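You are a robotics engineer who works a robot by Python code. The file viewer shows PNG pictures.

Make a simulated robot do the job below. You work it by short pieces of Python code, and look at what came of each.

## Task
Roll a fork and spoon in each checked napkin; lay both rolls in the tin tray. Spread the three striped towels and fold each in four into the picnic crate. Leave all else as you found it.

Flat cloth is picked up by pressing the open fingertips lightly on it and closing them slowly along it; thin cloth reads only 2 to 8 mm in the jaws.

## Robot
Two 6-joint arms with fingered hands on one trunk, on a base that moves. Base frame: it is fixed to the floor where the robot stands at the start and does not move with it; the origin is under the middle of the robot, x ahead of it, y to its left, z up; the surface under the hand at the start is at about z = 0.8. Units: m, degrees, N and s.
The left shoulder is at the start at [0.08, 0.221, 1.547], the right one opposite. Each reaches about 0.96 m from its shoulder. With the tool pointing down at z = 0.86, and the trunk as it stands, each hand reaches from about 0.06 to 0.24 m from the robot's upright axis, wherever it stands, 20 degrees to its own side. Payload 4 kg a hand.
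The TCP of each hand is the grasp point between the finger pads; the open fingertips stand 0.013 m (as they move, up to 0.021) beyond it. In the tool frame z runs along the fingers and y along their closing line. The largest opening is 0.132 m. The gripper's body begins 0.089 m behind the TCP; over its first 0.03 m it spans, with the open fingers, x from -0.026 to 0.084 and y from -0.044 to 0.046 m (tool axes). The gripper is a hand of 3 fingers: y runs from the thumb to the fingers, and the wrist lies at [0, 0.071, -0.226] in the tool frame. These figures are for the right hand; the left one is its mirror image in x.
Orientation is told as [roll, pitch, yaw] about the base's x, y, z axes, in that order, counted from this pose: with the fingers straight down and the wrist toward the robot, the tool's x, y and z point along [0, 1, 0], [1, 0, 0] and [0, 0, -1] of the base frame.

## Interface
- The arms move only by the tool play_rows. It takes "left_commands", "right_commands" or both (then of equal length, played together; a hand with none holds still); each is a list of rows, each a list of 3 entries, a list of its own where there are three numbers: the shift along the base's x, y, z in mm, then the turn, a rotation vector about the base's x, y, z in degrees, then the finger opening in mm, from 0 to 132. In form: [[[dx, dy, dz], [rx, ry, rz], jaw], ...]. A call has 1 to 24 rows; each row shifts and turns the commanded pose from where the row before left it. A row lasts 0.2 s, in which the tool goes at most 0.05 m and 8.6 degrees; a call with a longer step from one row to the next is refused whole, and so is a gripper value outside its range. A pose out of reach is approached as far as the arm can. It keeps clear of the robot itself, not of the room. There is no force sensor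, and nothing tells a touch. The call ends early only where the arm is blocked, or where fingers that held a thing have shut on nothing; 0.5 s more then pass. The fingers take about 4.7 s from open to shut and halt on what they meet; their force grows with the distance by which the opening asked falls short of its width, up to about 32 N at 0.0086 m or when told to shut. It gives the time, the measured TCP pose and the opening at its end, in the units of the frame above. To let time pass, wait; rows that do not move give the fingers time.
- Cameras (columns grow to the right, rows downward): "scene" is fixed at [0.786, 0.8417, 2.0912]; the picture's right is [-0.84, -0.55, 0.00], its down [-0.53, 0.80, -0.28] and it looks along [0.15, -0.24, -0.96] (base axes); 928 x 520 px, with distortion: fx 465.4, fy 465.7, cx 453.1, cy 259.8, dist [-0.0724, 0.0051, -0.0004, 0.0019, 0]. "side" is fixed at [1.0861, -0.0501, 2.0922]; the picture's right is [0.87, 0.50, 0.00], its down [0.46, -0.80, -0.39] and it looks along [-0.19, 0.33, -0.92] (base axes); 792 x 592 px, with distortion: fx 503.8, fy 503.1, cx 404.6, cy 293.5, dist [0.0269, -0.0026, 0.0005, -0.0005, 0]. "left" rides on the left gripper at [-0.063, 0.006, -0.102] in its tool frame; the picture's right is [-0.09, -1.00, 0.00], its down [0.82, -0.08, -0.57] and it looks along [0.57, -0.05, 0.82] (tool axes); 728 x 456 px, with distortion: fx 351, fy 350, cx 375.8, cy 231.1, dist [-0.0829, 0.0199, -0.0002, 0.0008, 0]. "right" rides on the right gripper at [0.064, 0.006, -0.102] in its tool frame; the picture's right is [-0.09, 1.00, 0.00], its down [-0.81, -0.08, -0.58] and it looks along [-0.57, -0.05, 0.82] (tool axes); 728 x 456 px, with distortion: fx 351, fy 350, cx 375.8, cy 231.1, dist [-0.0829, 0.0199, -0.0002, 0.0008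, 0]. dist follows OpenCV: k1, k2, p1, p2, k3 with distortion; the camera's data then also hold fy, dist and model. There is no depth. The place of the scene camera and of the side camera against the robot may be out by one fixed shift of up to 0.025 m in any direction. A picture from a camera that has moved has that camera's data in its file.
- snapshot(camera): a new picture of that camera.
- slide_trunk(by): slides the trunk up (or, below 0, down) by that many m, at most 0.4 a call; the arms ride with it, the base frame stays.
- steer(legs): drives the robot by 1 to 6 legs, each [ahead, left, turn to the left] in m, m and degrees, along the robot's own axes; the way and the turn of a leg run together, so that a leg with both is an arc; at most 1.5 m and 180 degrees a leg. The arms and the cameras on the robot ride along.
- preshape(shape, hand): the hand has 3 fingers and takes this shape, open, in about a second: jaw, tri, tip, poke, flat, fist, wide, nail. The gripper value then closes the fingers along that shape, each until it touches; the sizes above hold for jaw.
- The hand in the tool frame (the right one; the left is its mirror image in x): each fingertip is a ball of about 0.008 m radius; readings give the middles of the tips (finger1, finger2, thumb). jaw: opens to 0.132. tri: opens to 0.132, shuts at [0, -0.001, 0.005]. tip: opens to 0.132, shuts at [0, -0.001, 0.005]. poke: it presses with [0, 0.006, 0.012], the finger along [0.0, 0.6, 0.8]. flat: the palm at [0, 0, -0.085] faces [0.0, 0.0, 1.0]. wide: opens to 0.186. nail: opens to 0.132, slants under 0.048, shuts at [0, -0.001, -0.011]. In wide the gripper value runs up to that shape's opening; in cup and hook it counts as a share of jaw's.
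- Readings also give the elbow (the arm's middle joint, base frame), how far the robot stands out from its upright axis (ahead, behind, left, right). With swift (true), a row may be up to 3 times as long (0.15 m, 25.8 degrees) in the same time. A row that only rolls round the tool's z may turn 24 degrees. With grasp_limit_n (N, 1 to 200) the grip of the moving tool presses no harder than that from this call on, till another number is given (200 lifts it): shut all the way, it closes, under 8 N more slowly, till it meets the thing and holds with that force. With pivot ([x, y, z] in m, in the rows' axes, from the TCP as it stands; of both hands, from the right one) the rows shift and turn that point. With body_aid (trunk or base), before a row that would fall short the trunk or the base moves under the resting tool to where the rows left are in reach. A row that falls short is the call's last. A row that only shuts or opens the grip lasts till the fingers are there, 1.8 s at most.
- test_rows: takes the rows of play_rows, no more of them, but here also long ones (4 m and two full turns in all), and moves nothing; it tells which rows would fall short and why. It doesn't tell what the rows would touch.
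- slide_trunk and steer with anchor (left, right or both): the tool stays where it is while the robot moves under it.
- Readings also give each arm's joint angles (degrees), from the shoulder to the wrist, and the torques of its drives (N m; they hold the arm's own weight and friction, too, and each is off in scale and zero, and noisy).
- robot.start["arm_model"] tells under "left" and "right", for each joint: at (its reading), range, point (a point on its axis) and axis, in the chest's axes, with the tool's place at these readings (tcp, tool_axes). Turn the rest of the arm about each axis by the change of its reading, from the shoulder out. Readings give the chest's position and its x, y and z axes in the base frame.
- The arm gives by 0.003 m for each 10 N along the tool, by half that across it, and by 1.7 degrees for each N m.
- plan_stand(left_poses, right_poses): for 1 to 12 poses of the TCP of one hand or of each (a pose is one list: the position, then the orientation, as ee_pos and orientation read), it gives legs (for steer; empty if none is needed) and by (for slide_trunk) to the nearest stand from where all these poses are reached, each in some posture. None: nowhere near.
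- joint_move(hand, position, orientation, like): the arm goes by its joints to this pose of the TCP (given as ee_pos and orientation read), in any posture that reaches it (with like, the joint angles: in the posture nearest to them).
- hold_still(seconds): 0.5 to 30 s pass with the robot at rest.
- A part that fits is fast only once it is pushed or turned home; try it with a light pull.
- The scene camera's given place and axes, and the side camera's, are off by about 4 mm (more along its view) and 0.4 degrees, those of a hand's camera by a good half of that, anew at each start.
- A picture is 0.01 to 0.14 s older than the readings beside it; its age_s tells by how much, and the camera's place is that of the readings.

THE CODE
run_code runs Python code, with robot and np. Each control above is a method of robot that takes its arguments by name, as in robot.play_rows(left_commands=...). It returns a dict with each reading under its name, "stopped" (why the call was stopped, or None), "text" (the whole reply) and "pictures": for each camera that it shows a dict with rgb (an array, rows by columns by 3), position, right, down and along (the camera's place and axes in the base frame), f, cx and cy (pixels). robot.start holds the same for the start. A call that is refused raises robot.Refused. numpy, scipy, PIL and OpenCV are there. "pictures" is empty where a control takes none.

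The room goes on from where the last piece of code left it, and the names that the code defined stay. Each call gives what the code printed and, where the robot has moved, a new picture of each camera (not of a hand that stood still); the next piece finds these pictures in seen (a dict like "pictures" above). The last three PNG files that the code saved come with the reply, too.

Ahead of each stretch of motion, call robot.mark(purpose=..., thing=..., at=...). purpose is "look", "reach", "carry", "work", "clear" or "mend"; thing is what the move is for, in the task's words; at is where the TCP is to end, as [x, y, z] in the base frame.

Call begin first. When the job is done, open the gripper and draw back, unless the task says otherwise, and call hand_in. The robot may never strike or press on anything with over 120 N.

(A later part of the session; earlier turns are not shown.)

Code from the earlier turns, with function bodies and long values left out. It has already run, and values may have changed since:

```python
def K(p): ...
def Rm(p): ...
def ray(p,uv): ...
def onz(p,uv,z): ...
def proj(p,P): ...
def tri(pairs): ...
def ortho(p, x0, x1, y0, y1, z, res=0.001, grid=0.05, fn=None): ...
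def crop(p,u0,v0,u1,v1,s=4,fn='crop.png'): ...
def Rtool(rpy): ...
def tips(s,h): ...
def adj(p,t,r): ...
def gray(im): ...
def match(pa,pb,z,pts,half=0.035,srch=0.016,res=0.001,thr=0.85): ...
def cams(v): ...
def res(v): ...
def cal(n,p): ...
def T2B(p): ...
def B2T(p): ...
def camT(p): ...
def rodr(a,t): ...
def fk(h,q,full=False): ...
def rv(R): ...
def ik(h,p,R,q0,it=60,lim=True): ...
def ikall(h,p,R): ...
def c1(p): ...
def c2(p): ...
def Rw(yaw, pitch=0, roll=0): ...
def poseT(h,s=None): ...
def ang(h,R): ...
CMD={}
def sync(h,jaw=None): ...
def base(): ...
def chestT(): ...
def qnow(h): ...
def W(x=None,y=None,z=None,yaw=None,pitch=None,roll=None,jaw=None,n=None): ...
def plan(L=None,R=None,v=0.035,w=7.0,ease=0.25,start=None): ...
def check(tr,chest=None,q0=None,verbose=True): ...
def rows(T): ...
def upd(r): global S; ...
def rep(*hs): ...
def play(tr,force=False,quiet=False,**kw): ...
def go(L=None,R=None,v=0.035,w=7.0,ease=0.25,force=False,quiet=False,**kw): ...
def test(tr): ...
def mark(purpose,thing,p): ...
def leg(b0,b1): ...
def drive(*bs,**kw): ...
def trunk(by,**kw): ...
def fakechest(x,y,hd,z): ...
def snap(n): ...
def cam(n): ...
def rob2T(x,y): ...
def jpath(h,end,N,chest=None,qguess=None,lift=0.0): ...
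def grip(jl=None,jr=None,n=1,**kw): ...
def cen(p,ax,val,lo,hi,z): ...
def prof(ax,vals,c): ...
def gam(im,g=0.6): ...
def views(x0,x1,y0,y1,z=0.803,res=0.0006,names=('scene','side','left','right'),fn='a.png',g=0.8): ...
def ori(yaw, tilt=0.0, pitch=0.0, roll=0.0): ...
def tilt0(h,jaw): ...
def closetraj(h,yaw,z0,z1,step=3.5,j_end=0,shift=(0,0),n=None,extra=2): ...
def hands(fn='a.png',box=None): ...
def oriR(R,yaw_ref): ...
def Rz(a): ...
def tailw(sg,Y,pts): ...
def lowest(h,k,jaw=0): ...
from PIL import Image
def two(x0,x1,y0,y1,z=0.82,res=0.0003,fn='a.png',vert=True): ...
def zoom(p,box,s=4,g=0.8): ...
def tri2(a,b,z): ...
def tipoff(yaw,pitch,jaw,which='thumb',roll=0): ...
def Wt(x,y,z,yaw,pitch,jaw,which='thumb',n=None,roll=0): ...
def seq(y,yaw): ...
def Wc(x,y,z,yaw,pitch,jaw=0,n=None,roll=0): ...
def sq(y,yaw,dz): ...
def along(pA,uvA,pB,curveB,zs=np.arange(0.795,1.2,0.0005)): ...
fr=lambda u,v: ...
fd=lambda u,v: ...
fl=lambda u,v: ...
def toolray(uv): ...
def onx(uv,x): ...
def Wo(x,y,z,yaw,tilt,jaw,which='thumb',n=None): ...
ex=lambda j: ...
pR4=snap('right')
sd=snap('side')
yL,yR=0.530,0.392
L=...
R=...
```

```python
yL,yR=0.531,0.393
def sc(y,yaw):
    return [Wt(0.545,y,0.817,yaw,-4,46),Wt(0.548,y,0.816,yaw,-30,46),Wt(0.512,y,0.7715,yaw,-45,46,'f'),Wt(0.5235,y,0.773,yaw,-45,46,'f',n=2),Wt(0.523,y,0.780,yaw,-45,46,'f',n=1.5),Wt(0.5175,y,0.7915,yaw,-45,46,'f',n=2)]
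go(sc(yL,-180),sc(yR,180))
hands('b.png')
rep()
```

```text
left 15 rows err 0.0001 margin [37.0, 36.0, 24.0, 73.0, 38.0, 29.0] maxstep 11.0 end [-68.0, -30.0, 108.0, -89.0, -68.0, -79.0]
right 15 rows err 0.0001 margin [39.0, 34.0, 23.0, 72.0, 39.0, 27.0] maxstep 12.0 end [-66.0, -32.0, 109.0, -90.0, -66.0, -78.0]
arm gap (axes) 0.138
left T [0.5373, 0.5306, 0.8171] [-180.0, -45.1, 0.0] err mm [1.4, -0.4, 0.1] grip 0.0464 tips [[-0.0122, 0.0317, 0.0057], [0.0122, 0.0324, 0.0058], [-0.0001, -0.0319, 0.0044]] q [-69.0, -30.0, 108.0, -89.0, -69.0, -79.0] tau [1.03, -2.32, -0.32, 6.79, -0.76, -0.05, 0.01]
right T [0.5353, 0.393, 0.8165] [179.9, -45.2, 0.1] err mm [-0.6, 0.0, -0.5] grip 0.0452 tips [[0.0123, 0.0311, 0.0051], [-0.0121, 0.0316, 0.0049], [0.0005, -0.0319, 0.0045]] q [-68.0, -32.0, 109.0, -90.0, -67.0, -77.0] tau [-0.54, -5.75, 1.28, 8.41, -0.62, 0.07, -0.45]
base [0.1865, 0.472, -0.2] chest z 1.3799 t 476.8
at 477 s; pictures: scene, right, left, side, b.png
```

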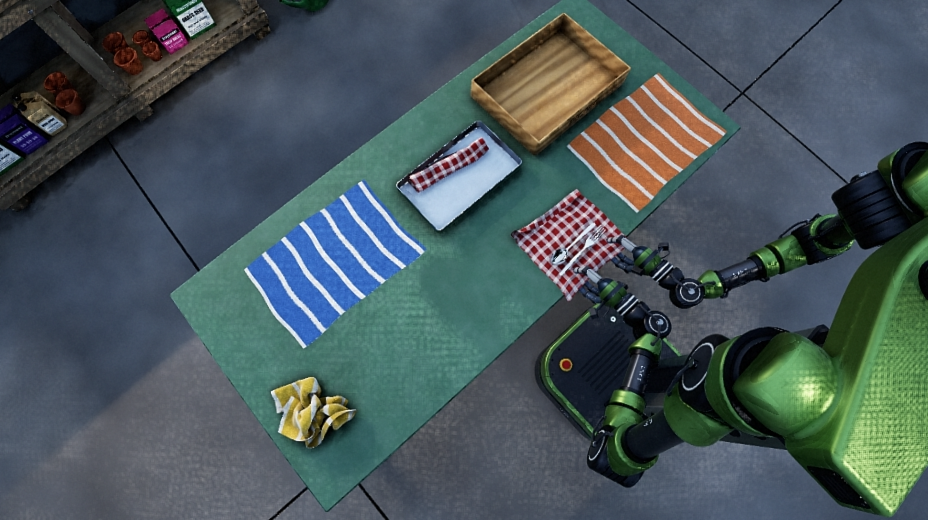

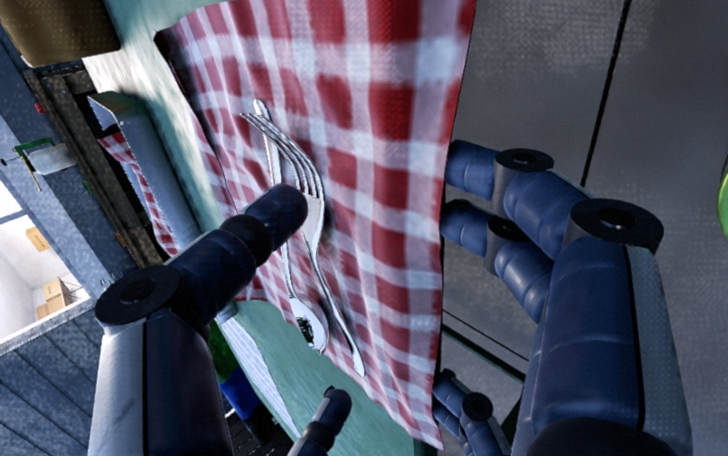

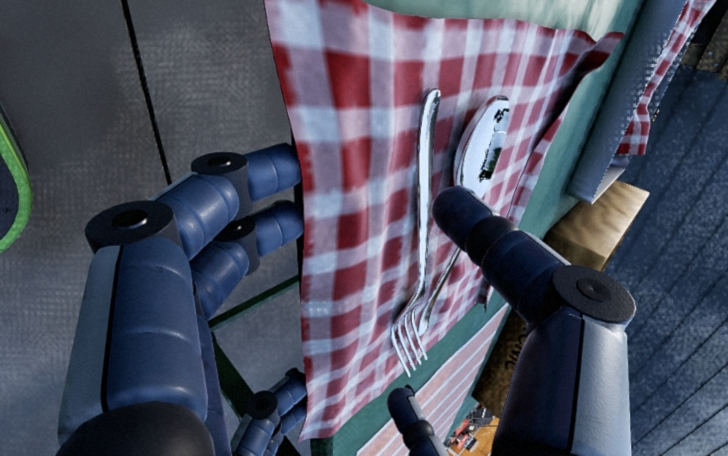

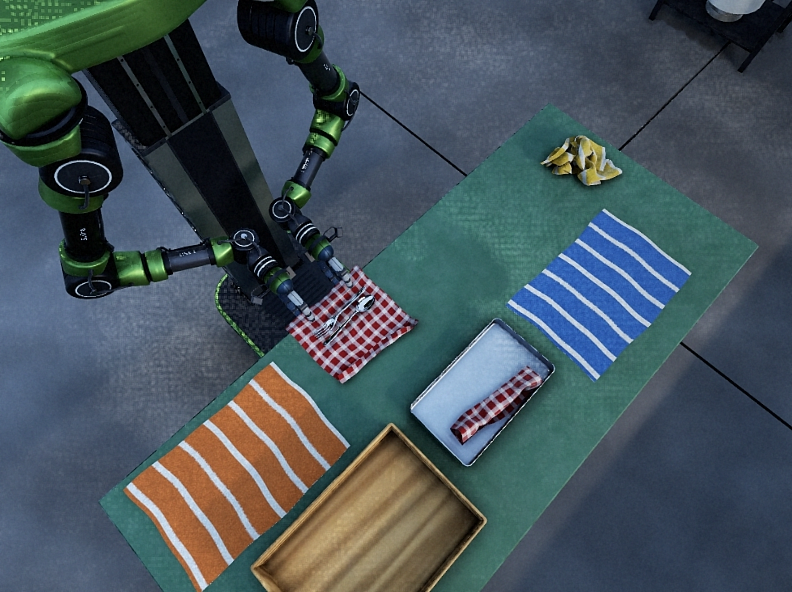

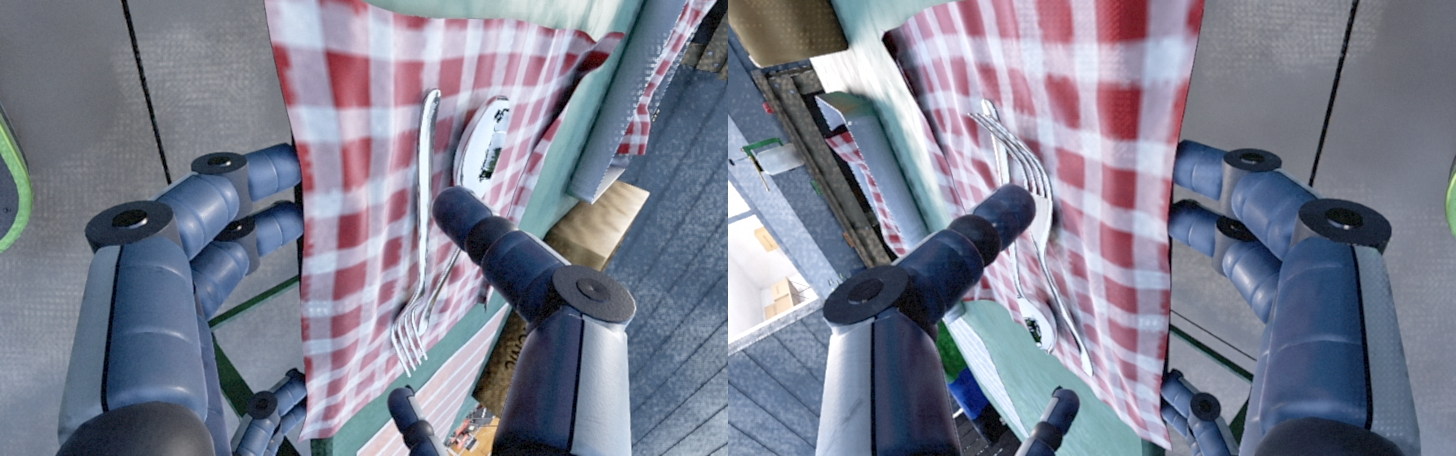

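```python
def cs(y,yaw): return [W(0.530,y,0.8125,yaw,-45,0,24,n=4),W(0.526,y,0.8095,yaw,-45,0,0,n=5),W(n=3)]
go(cs(yL,-180),cs(yR,180),ease=0,quiet=True,grasp_limit_n=13)
rep()
def ar(y,yaw): return [Wc(0.544,y,0.833,yaw,-32),Wc(0.573,y,0.858,yaw,-9)]
go(ar(yL,-180),ar(yR,179),quiet=True)
rep()
hands('b.png')
```

```text
left T [0.5272, 0.5308, 0.8093] [-180.2, -45.1, -0.1] err mm [1.2, -0.2, -0.2] grip 0.0047 tips [[-0.0124, 0.0062, 0.0029], [0.0119, 0.0057, 0.0027], [0.0001, -0.0063, 0.0007]] q [-72.0, -30.0, 106.0, -89.0, -72.0, -77.0] tau [1.98, -1.85, 0.22, 5.29, -0.74, -0.31, -0.06]
right T [0.5255, 0.393, 0.8086] [180.0, -45.2, 0.0] err mm [-0.5, -0.0, -0.9] grip 0.0 tips [[0.0117, 0.0046, 0.0059], [-0.0119, 0.0041, 0.0059], [0.0005, -0.006, 0.0042]] q [-71.0, -32.0, 107.0, -90.0, -71.0, -76.0] tau [-0.96, -7.27, 1.05, 8.64, -0.45, 0.03, -0.53]
base [0.1865, 0.472, -0.2] chest z 1.3799 t 481.0
left T [0.5742, 0.53, 0.8628] [-180.3, -9.1, -0.3] err mm [2.0, -1.0, -0.1] grip 0.0047 tips [[-0.0121, 0.0053, 0.0044], [0.0119, 0.0057, 0.0027], [0.0001, -0.0063, 0.0007]] q [-38.0, -18.0, 125.0, -30.0, -68.0, -140.0] tau [1.33, 2.25, 0.26, 5.97, -0.62, 0.41, 0.01]
right T [0.5726, 0.3928, 0.8615] [179.2, -9.1, -0.0] err mm [0.3, -0.2, -1.4] grip 0.0 tips [[0.0117, 0.0046, 0.0059], [-0.0119, 0.0041, 0.0059], [-0.0004, -0.005, 0.0038]] q [-36.0, -20.0, 126.0, -29.0, -66.0, -141.0] tau [-0.83, -3.17, 1.31, 9.83, -0.47, 0.34, -0.4]
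base [0.1865, 0.472, -0.2] chest z 1.3799 t 482.9
at 484 s; pictures: scene, right, left, side, b.png
```

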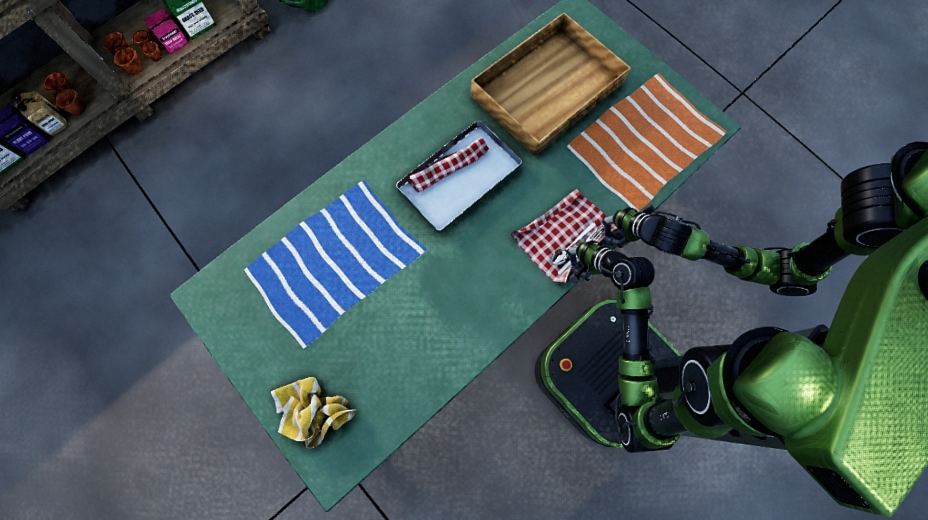

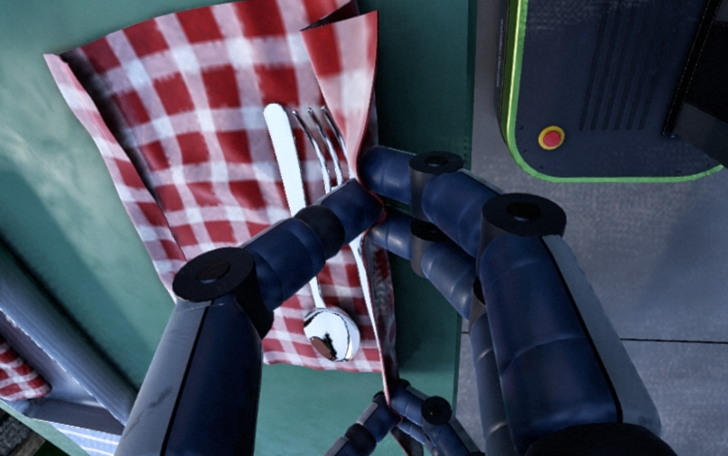

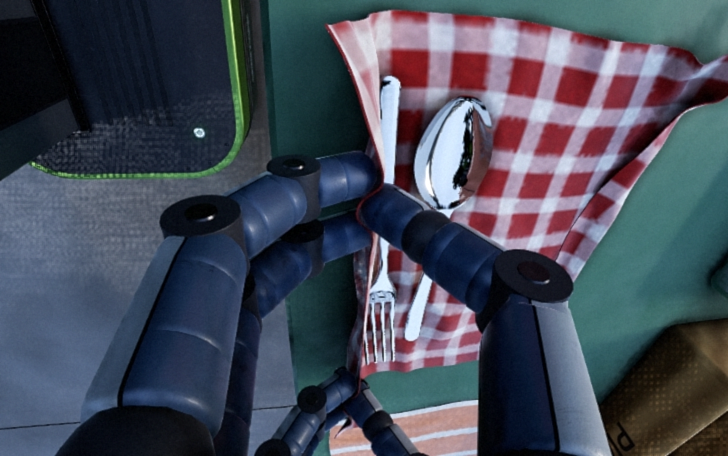

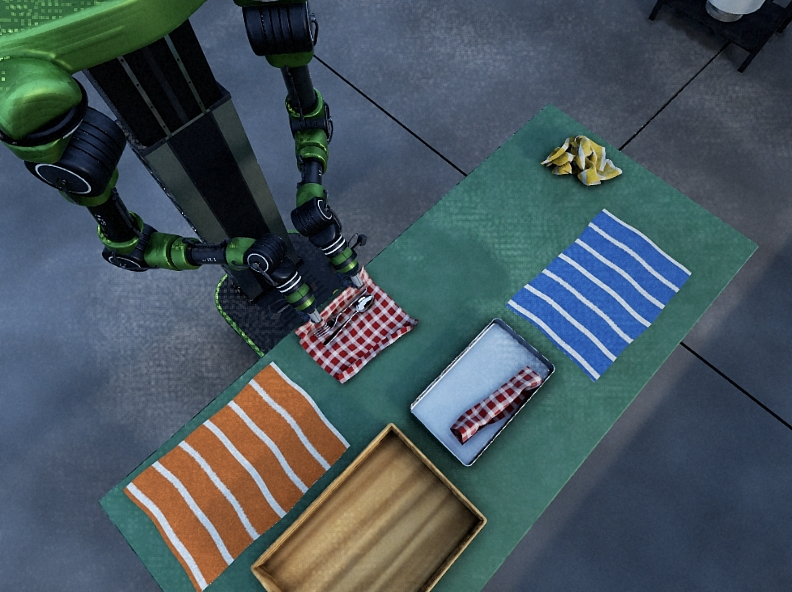

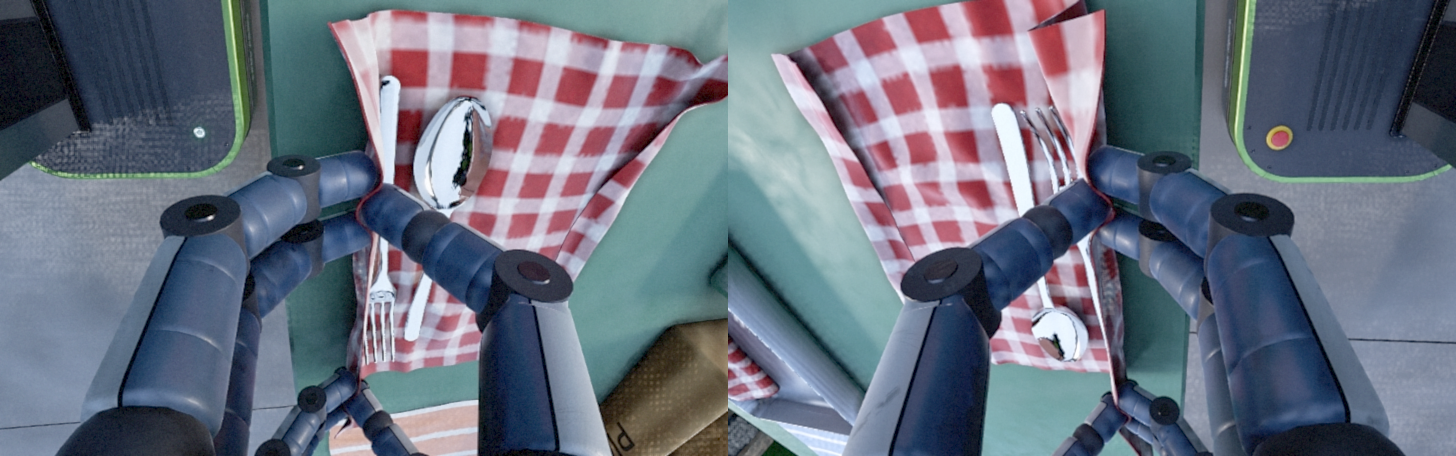

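```python
go([Wc(0.592,yL,0.869,-180,4),Wc(0.612,yL,0.868,-180,14)],[Wc(0.592,yR,0.865,178,4),Wc(0.610,yR,0.862,177,14)],quiet=True,v=0.012,w=5)
rep()
views(0.54,0.79,0.31,0.63,0.808,0.0005,names=('side','scene','left','right'),fn='a.png')
```

```text
left T [0.6155, 0.5301, 0.8722] [-180.1, 14.1, 0.0] err mm [2.3, -0.9, -0.7] grip 0.0043 tips [[-0.0121, 0.0053, 0.0044], [0.0119, 0.0057, 0.0027], [0.0001, -0.0063, 0.0007]] q [-26.0, 0.0, 113.0, -11.0, -90.0, -157.0] tau [1.67, 8.2, 0.2, 6.01, -0.51, 0.1, -0.1]
right T [0.6123, 0.393, 0.865] [177.0, 13.8, -0.1] err mm [1.0, -0.0, -1.9] grip 0.0 tips [[0.0117, 0.0046, 0.0059], [-0.0119, 0.0041, 0.0059], [-0.0004, -0.005, 0.0038]] q [-24.0, -1.0, 114.0, -12.0, -89.0, -156.0] tau [-0.64, 1.4, 1.76, 8.09, -0.33, 0.21, -0.65]
base [0.1865, 0.472, -0.2] chest z 1.3799 t 490.0
at 492 s; pictures: scene, right, left, side, a.png
```

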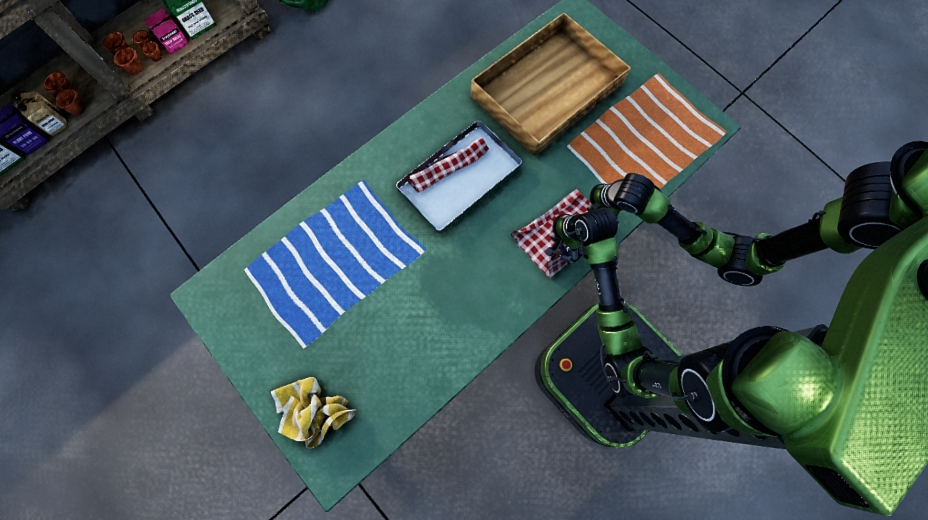

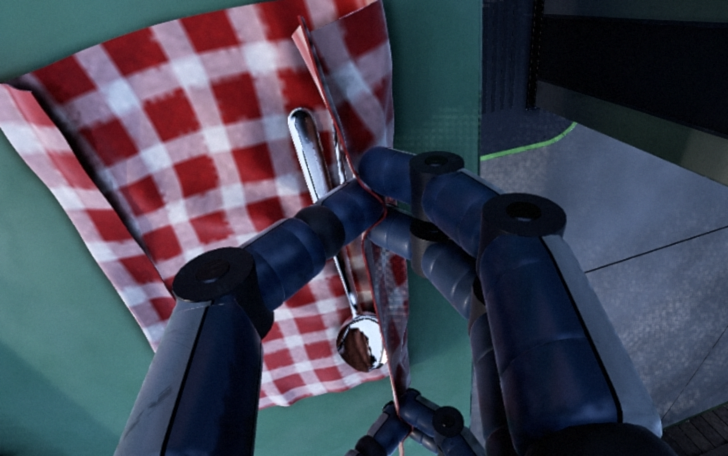

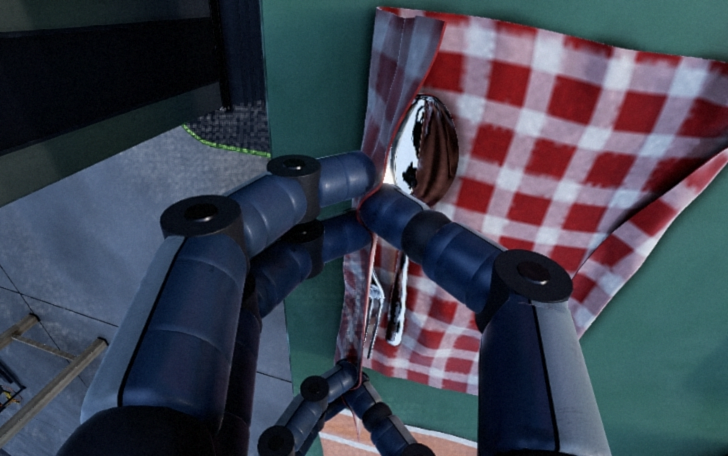

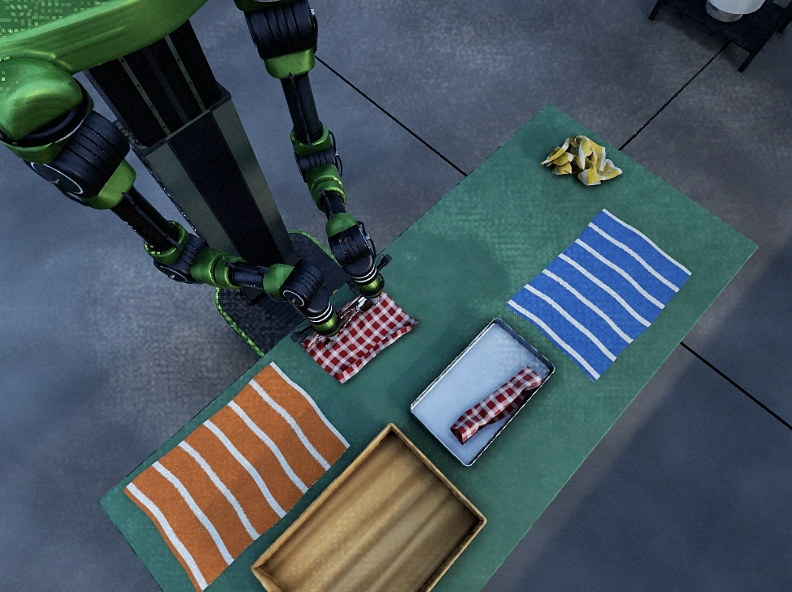

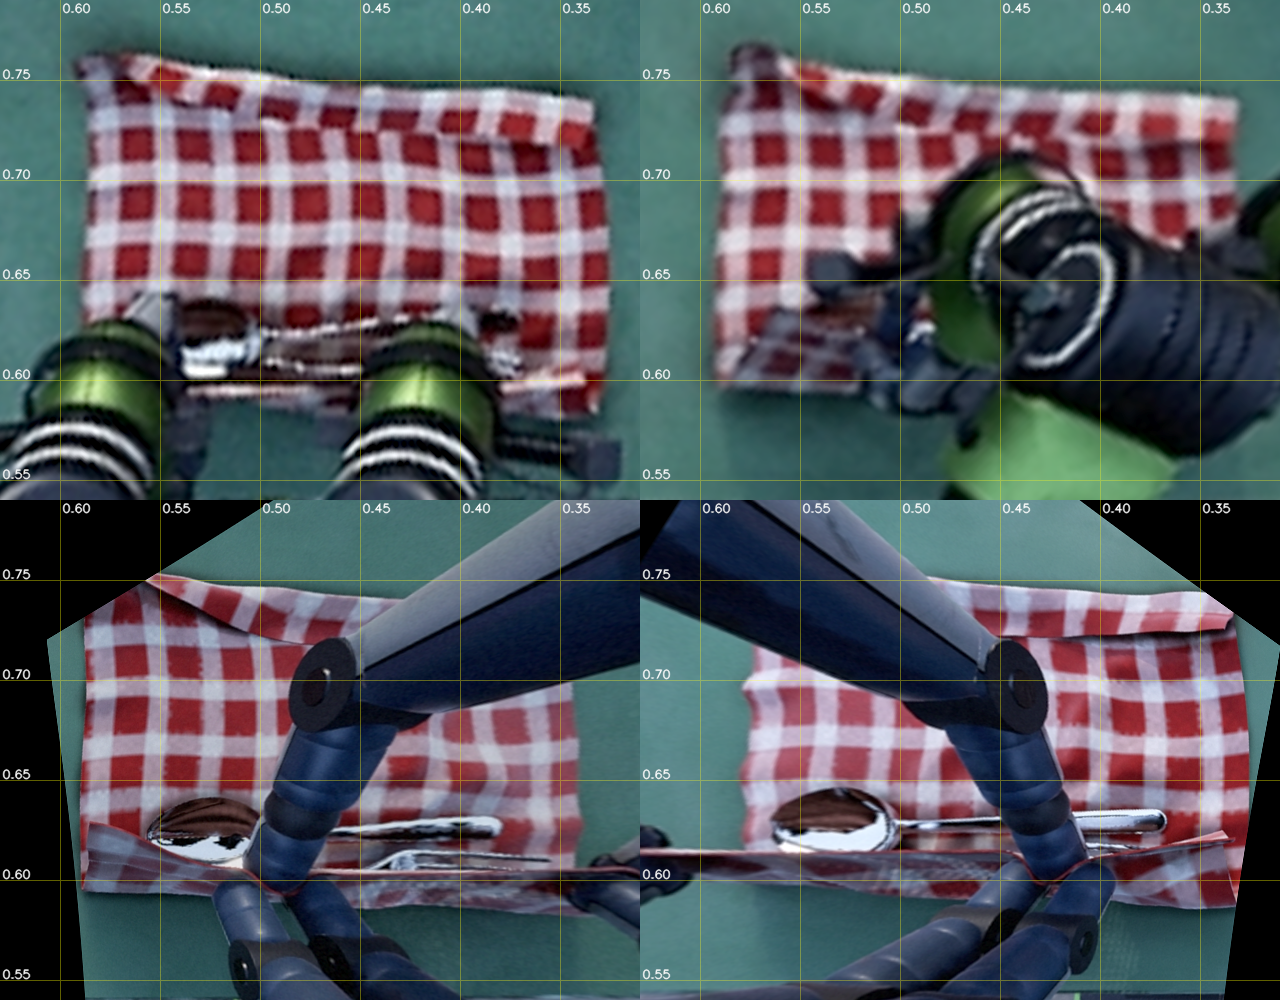

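```python
go([Wc(0.635,yL,0.850,-180,27),Wc(0.649,yL,0.823,-180,36)],[Wc(0.629,yR,0.847,177,27),Wc(0.641,yR,0.822,177,36)],quiet=True,v=0.014,w=5)
cl=CMD['left'].copy();cr=CMD['right'].copy()
def rel(c): return [W(z=c[2]+0.002,jaw=10,n=2),W(z=c[2]+0.004,jaw=16,n=2),W(c[0]+0.016,None,c[2]+0.012,None,33,0,18,n=2),W(c[0]+0.04,None,c[2]+0.028,None,20,0,28,n=2),W(0.715,None,0.852,None,3,0,38,n=3)]
go(rel(cl),rel(cr),quiet=True,ease=0.15)
views(0.54,0.79,0.31,0.63,0.808,0.0005,names=('side','scene','left','right'),fn='a.png')
```

```text
at 503 s; pictures: scene, right, left, side, a.png
```

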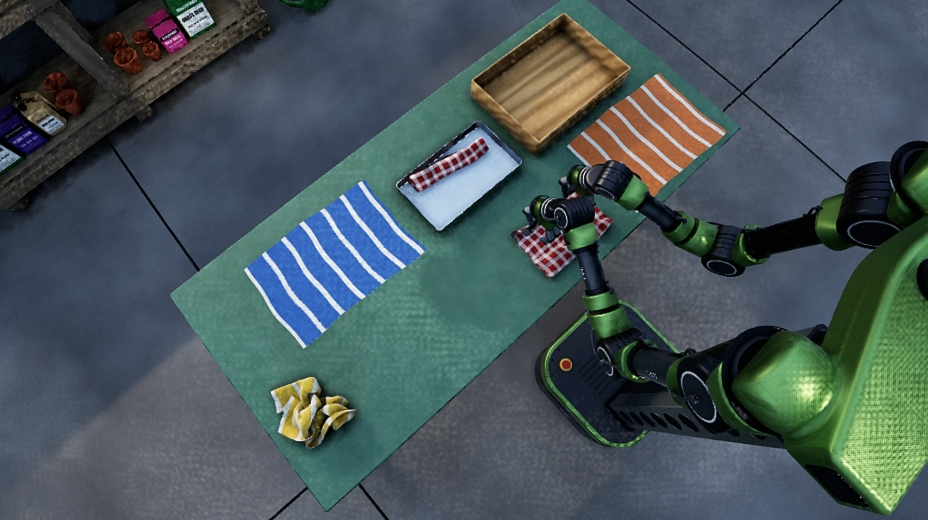

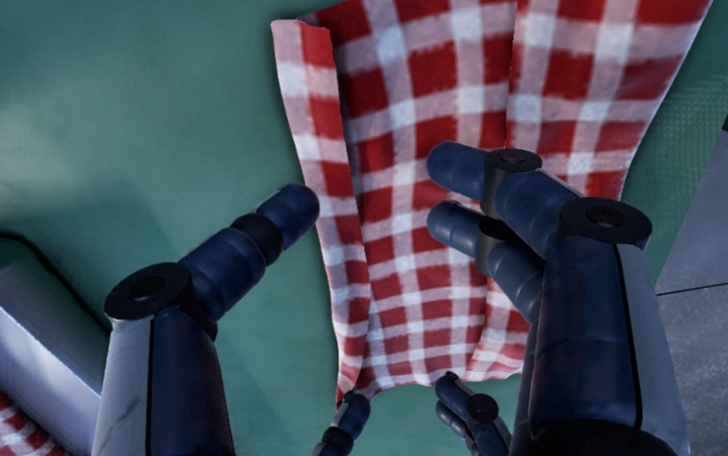

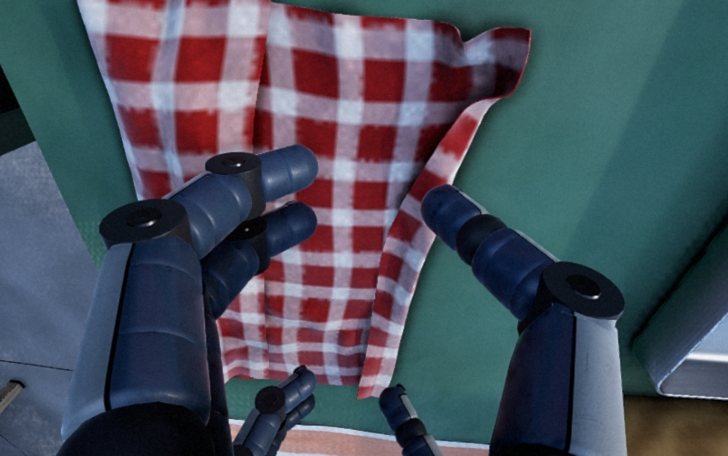

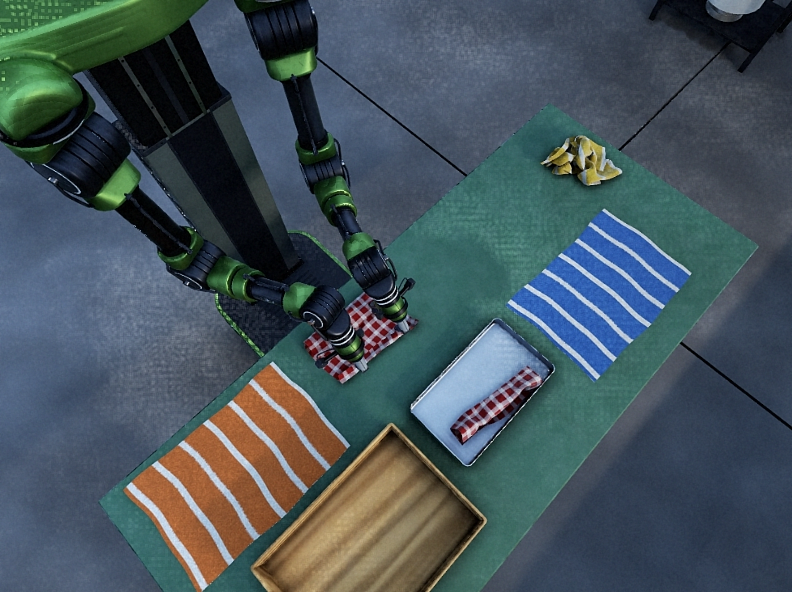

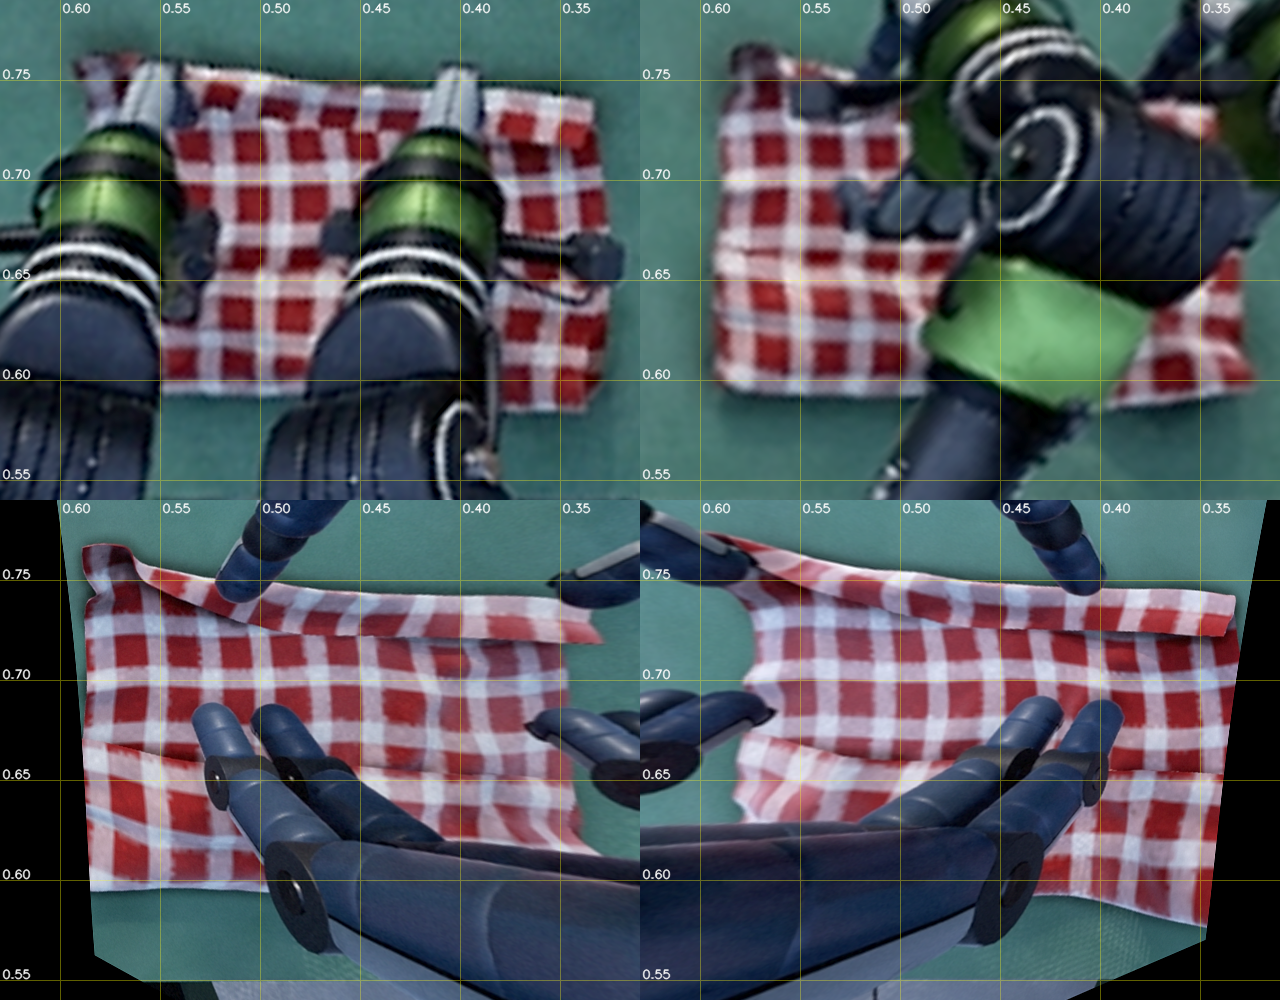

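```python
L=[W(0.7405,yL,0.830,jaw=28,n=3,**ori(-180,tilt0('left',28))),W(0.7405,yL,0.811,jaw=28,n=4,**ori(-180,tilt0('left',28)))]
R=[W(0.7345,yR,0.830,jaw=28,n=3,**ori(178,tilt0('right',28))),W(0.7345,yR,0.811,jaw=28,n=4,**ori(178,tilt0('right',28)))]
go(L,R,quiet=True)
a=np.hstack([gam(snap('left')['rgb']),gam(snap('right')['rgb'])])
play({'left':closetraj('left',-180,0.811,0.8115),'right':closetraj('right',178,0.811,0.8115)},quiet=True,grasp_limit_n=13)
rep()
go([W(z=0.82,n=2),Wc(0.735,yL,0.843,-180,-6,n=3)],[W(z=0.82,n=2),Wc(0.729,yR,0.843,178,-6,n=3)],quiet=True)
rep()
Image.fromarray(np.vstack([a,np.hstack([gam(snap('left')['rgb']),gam(snap('right')['rgb'])])])).save('b.png')
```

```text
left T [0.7417, 0.5304, 0.8122] [-180.1, 3.9, -0.3] err mm [1.2, -0.6, 0.7] grip 0.0051 tips [[-0.0118, 0.006, 0.0027], [0.0115, 0.0056, 0.0037], [0.0011, -0.0068, 0.0017]] q [-21.0, 10.0, 90.0, -13.0, -67.0, -158.0] tau [1.25, 10.69, -0.32, 5.28, -0.16, 0.37, 0.08]
right T [0.7345, 0.3928, 0.8121] [178.1, 2.1, -0.0] err mm [-0.0, -0.2, 0.6] grip 0.0066 tips [[0.0131, 0.0074, 0.0037], [-0.0118, 0.007, 0.0026], [0.0006, -0.0047, 0.0011]] q [-20.0, 8.0, 93.0, -14.0, -66.0, -157.0] tau [-0.26, 3.01, 0.45, 7.38, -0.06, 0.47, -0.43]
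base [0.1865, 0.472, -0.2] chest z 1.38 t 507.6
left T [0.7361, 0.5303, 0.8476] [-180.1, -5.7, -0.2] err mm [1.7, -0.7, -0.4] grip 0.0047 tips [[-0.0118, 0.006, 0.0027], [0.0115, 0.0056, 0.0037], [0.0011, -0.0068, 0.0017]] q [-23.0, 5.0, 101.0, -18.0, -64.0, -155.0] tau [1.25, 9.38, -0.15, 7.1, -0.3, 0.59, 0.17]
right T [0.7284, 0.3925, 0.8473] [178.1, -5.8, 0.2] err mm [-0.0, -0.5, -0.7] grip 0.0059 tips [[0.0131, 0.0074, 0.0037], [-0.0118, 0.007, 0.0026], [0.0006, -0.0047, 0.0011]] q [-22.0, 3.0, 104.0, -18.0, -64.0, -155.0] tau [-1.34, 2.38, 0.55, 9.71, -0.27, 0.65, -0.37]
base [0.1865, 0.472, -0.2] chest z 1.3799 t 509.6
at 510 s; pictures: scene, right, left, side, b.png
```

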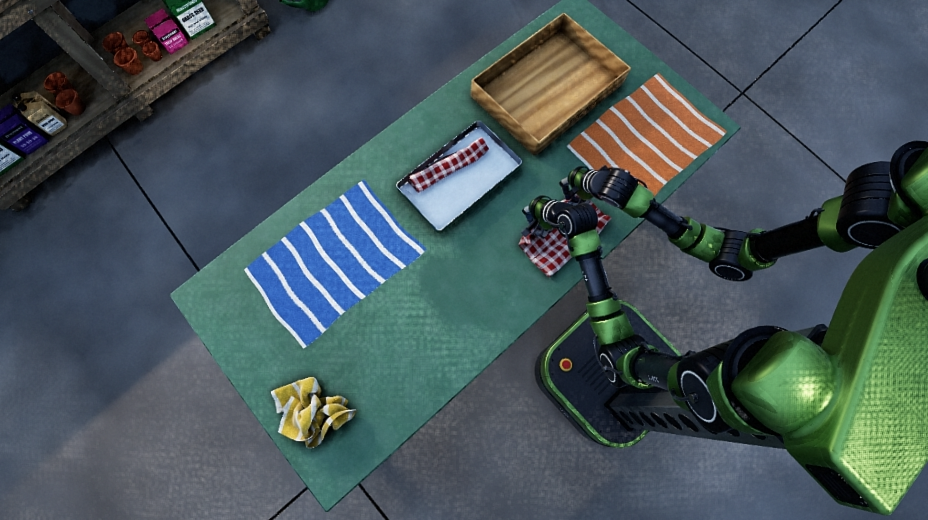

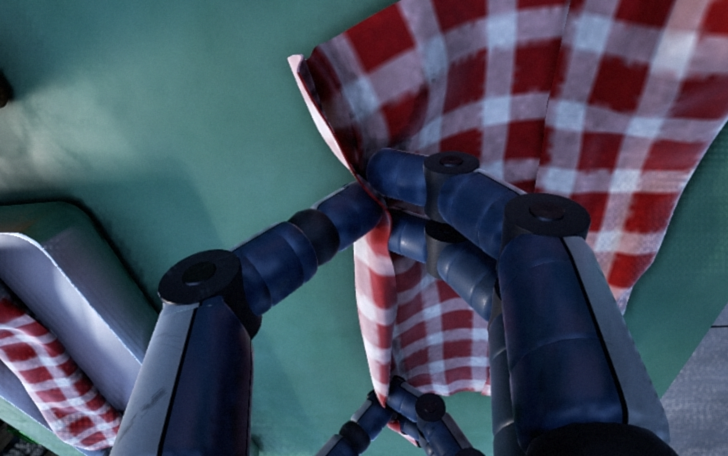

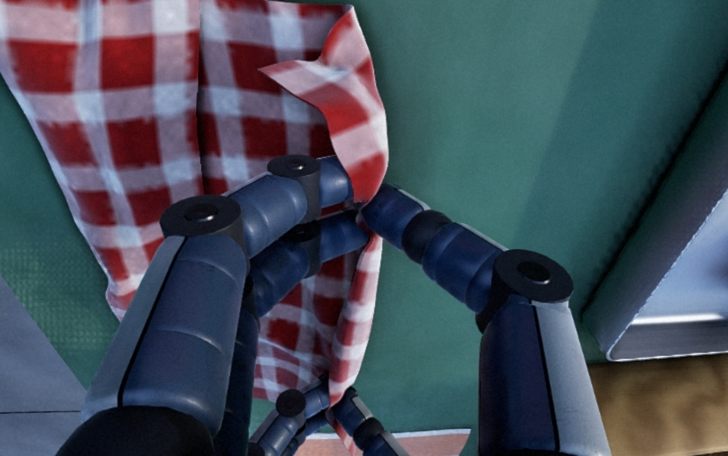

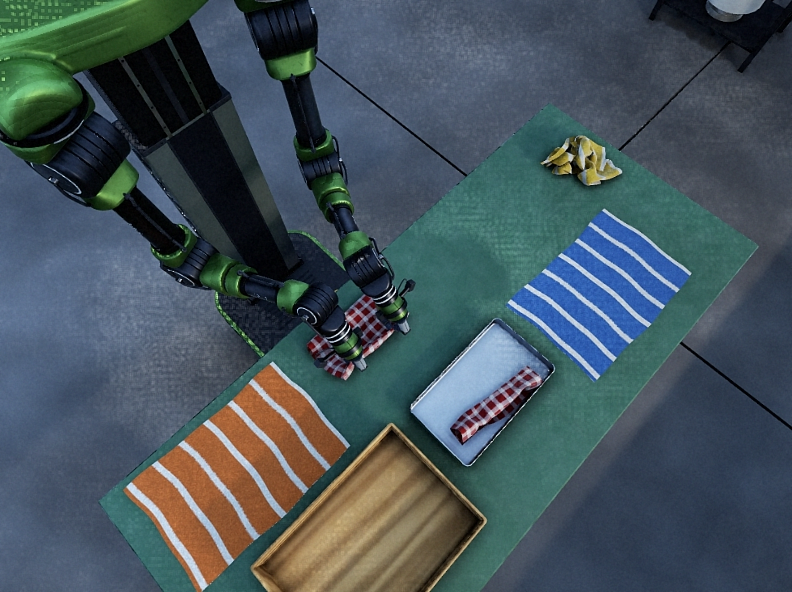

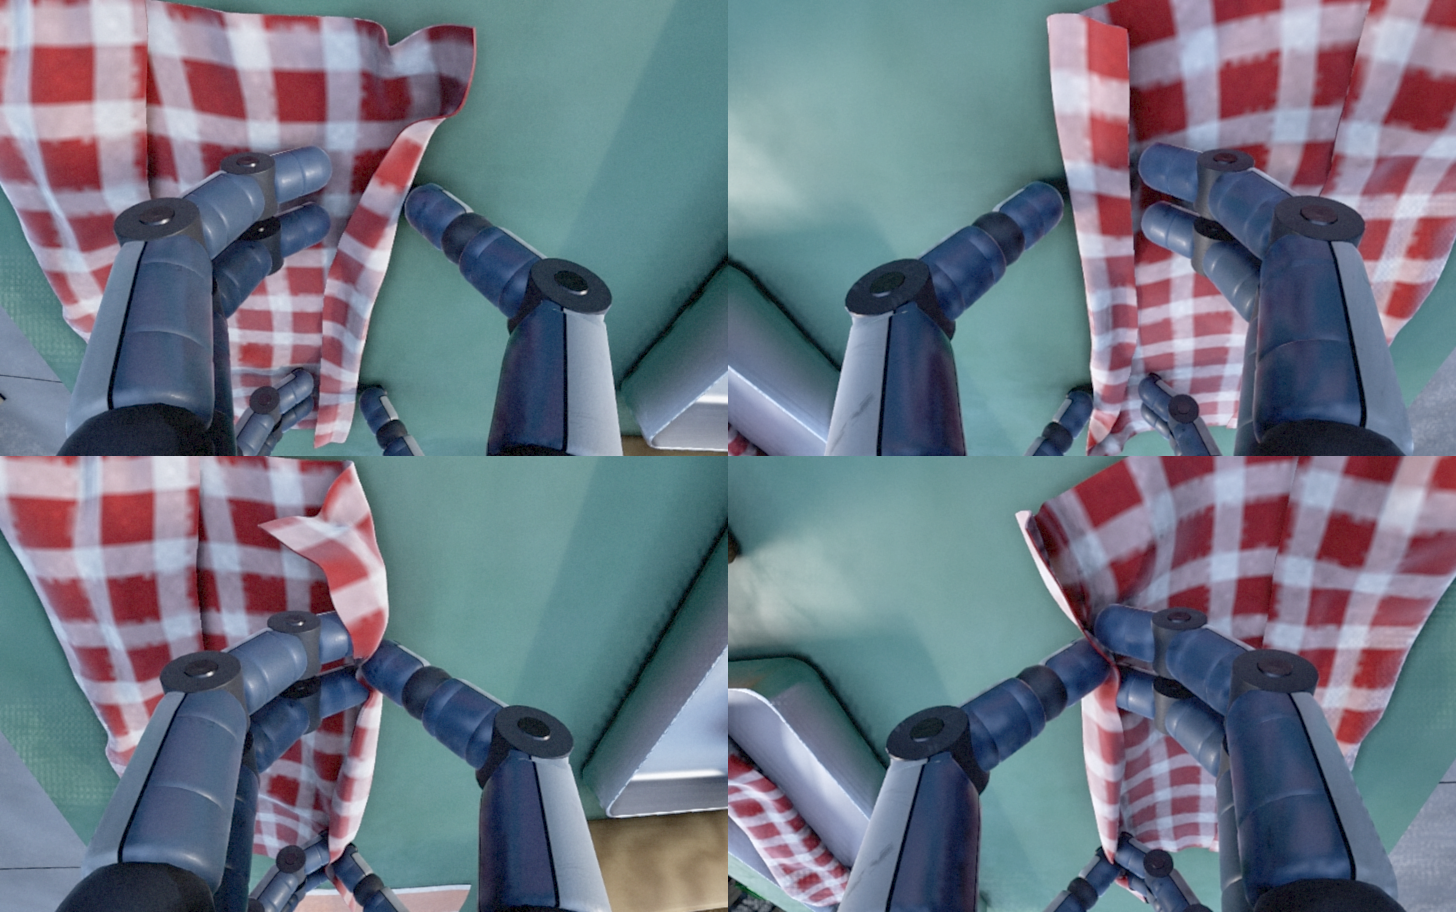

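```python
views(0.54,0.79,0.31,0.63,0.808,0.0005,names=('side','scene','left','right'),fn='a.png')
```

```text
at 510 s; pictures: a.png
```

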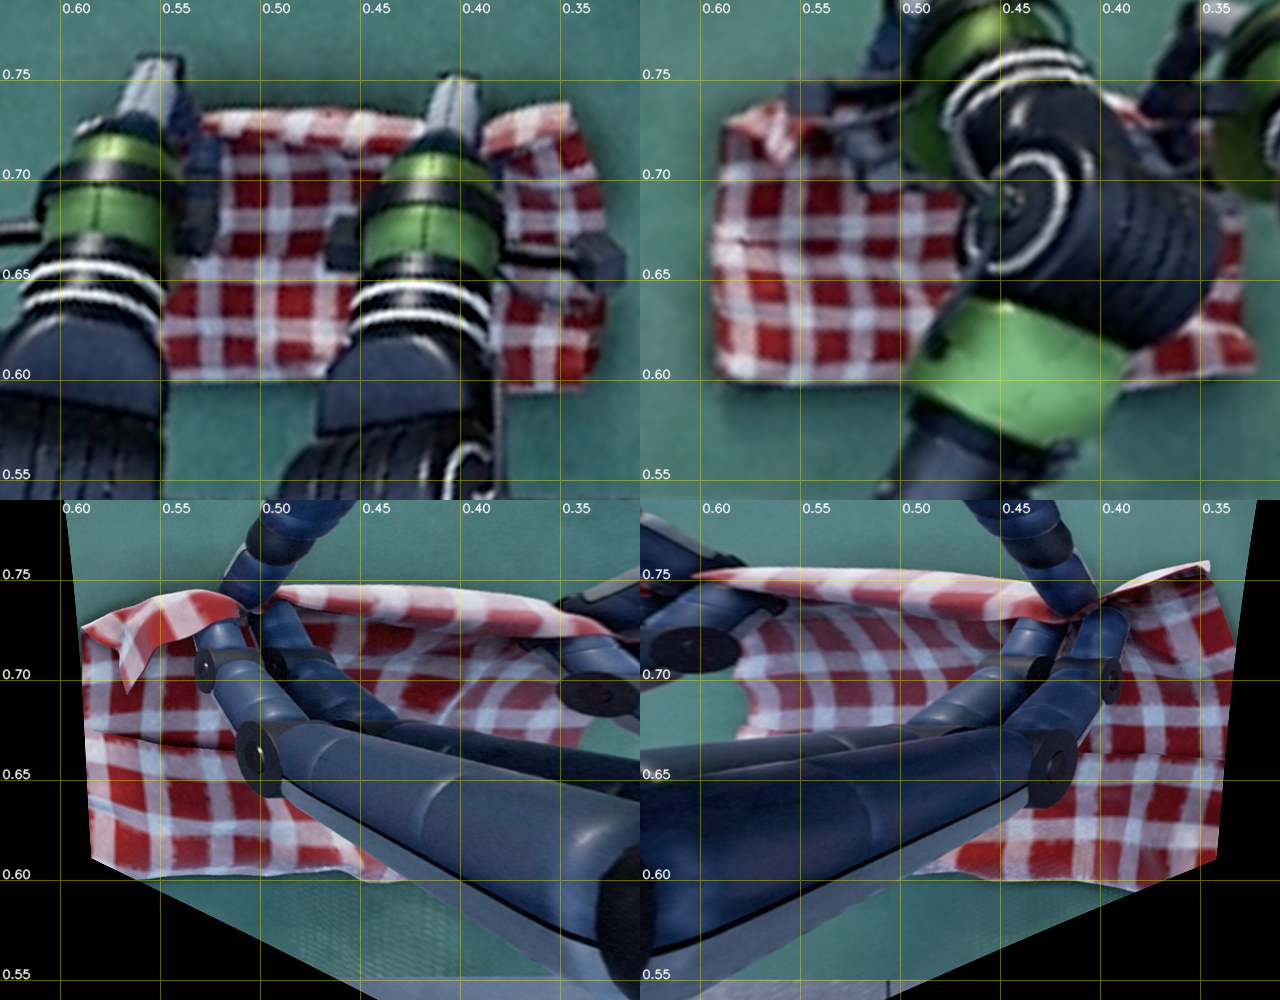

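```python
def ar2(y,yaw,dx): return [Wc(0.720+dx,y,0.869,yaw,-15),Wc(0.685+dx,y,0.896,yaw,-26),Wc(0.635+dx,y,0.902,yaw,-38),Wc(0.592+dx,y,0.881,yaw,-47),Wc(0.567+dx,y,0.848,yaw,-50),Wc(0.559+dx,y,0.828,yaw,-50)]
go(ar2(yL,-180,0),ar2(yR,180,-0.006),v=0.025,w=6)
rep()
views(0.50,0.75,0.31,0.63,0.812,0.0005,names=('side','scene'),fn='a.png')
```

```text
left 12 rows err 0.0001 margin [41.0, 36.0, 25.0, 68.0, 49.0, 17.0] maxstep 13.0 end [-66.0, -29.0, 106.0, -96.0, -66.0, -76.0]
right 12 rows err 0.0000 margin [42.0, 34.0, 23.0, 68.0, 49.0, 17.0] maxstep 14.0 end [-65.0, -32.0, 108.0, -96.0, -66.0, -75.0]
arm gap (axes) 0.136
left T [0.5563, 0.5303, 0.832] [-180.2, -50.1, -0.3] err mm [1.1, -0.7, 0.8] grip 0.0047 tips [[-0.0118, 0.006, 0.0027], [0.0115, 0.0056, 0.0037], [0.0011, -0.0068, 0.0017]] q [-66.0, -29.0, 107.0, -96.0, -67.0, -76.0] tau [2.09, -1.05, -0.26, 6.04, -0.64, -0.05, 0.06]
right T [0.5486, 0.3922, 0.8303] [180.1, -50.1, 0.2] err mm [-0.6, -0.8, -0.9] grip 0.0035 tips [[0.0118, 0.0069, 0.0041], [-0.0126, 0.0066, 0.0034], [-0.0003, -0.0051, 0.0025]] q [-66.0, -32.0, 108.0, -96.0, -67.0, -74.0] tau [-0.77, -5.21, 1.42, 9.23, -0.51, -0.16, -0.54]
base [0.1865, 0.472, -0.2] chest z 1.3799 t 512.7
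at 513 s; pictures: scene, right, left, side, a.png
```

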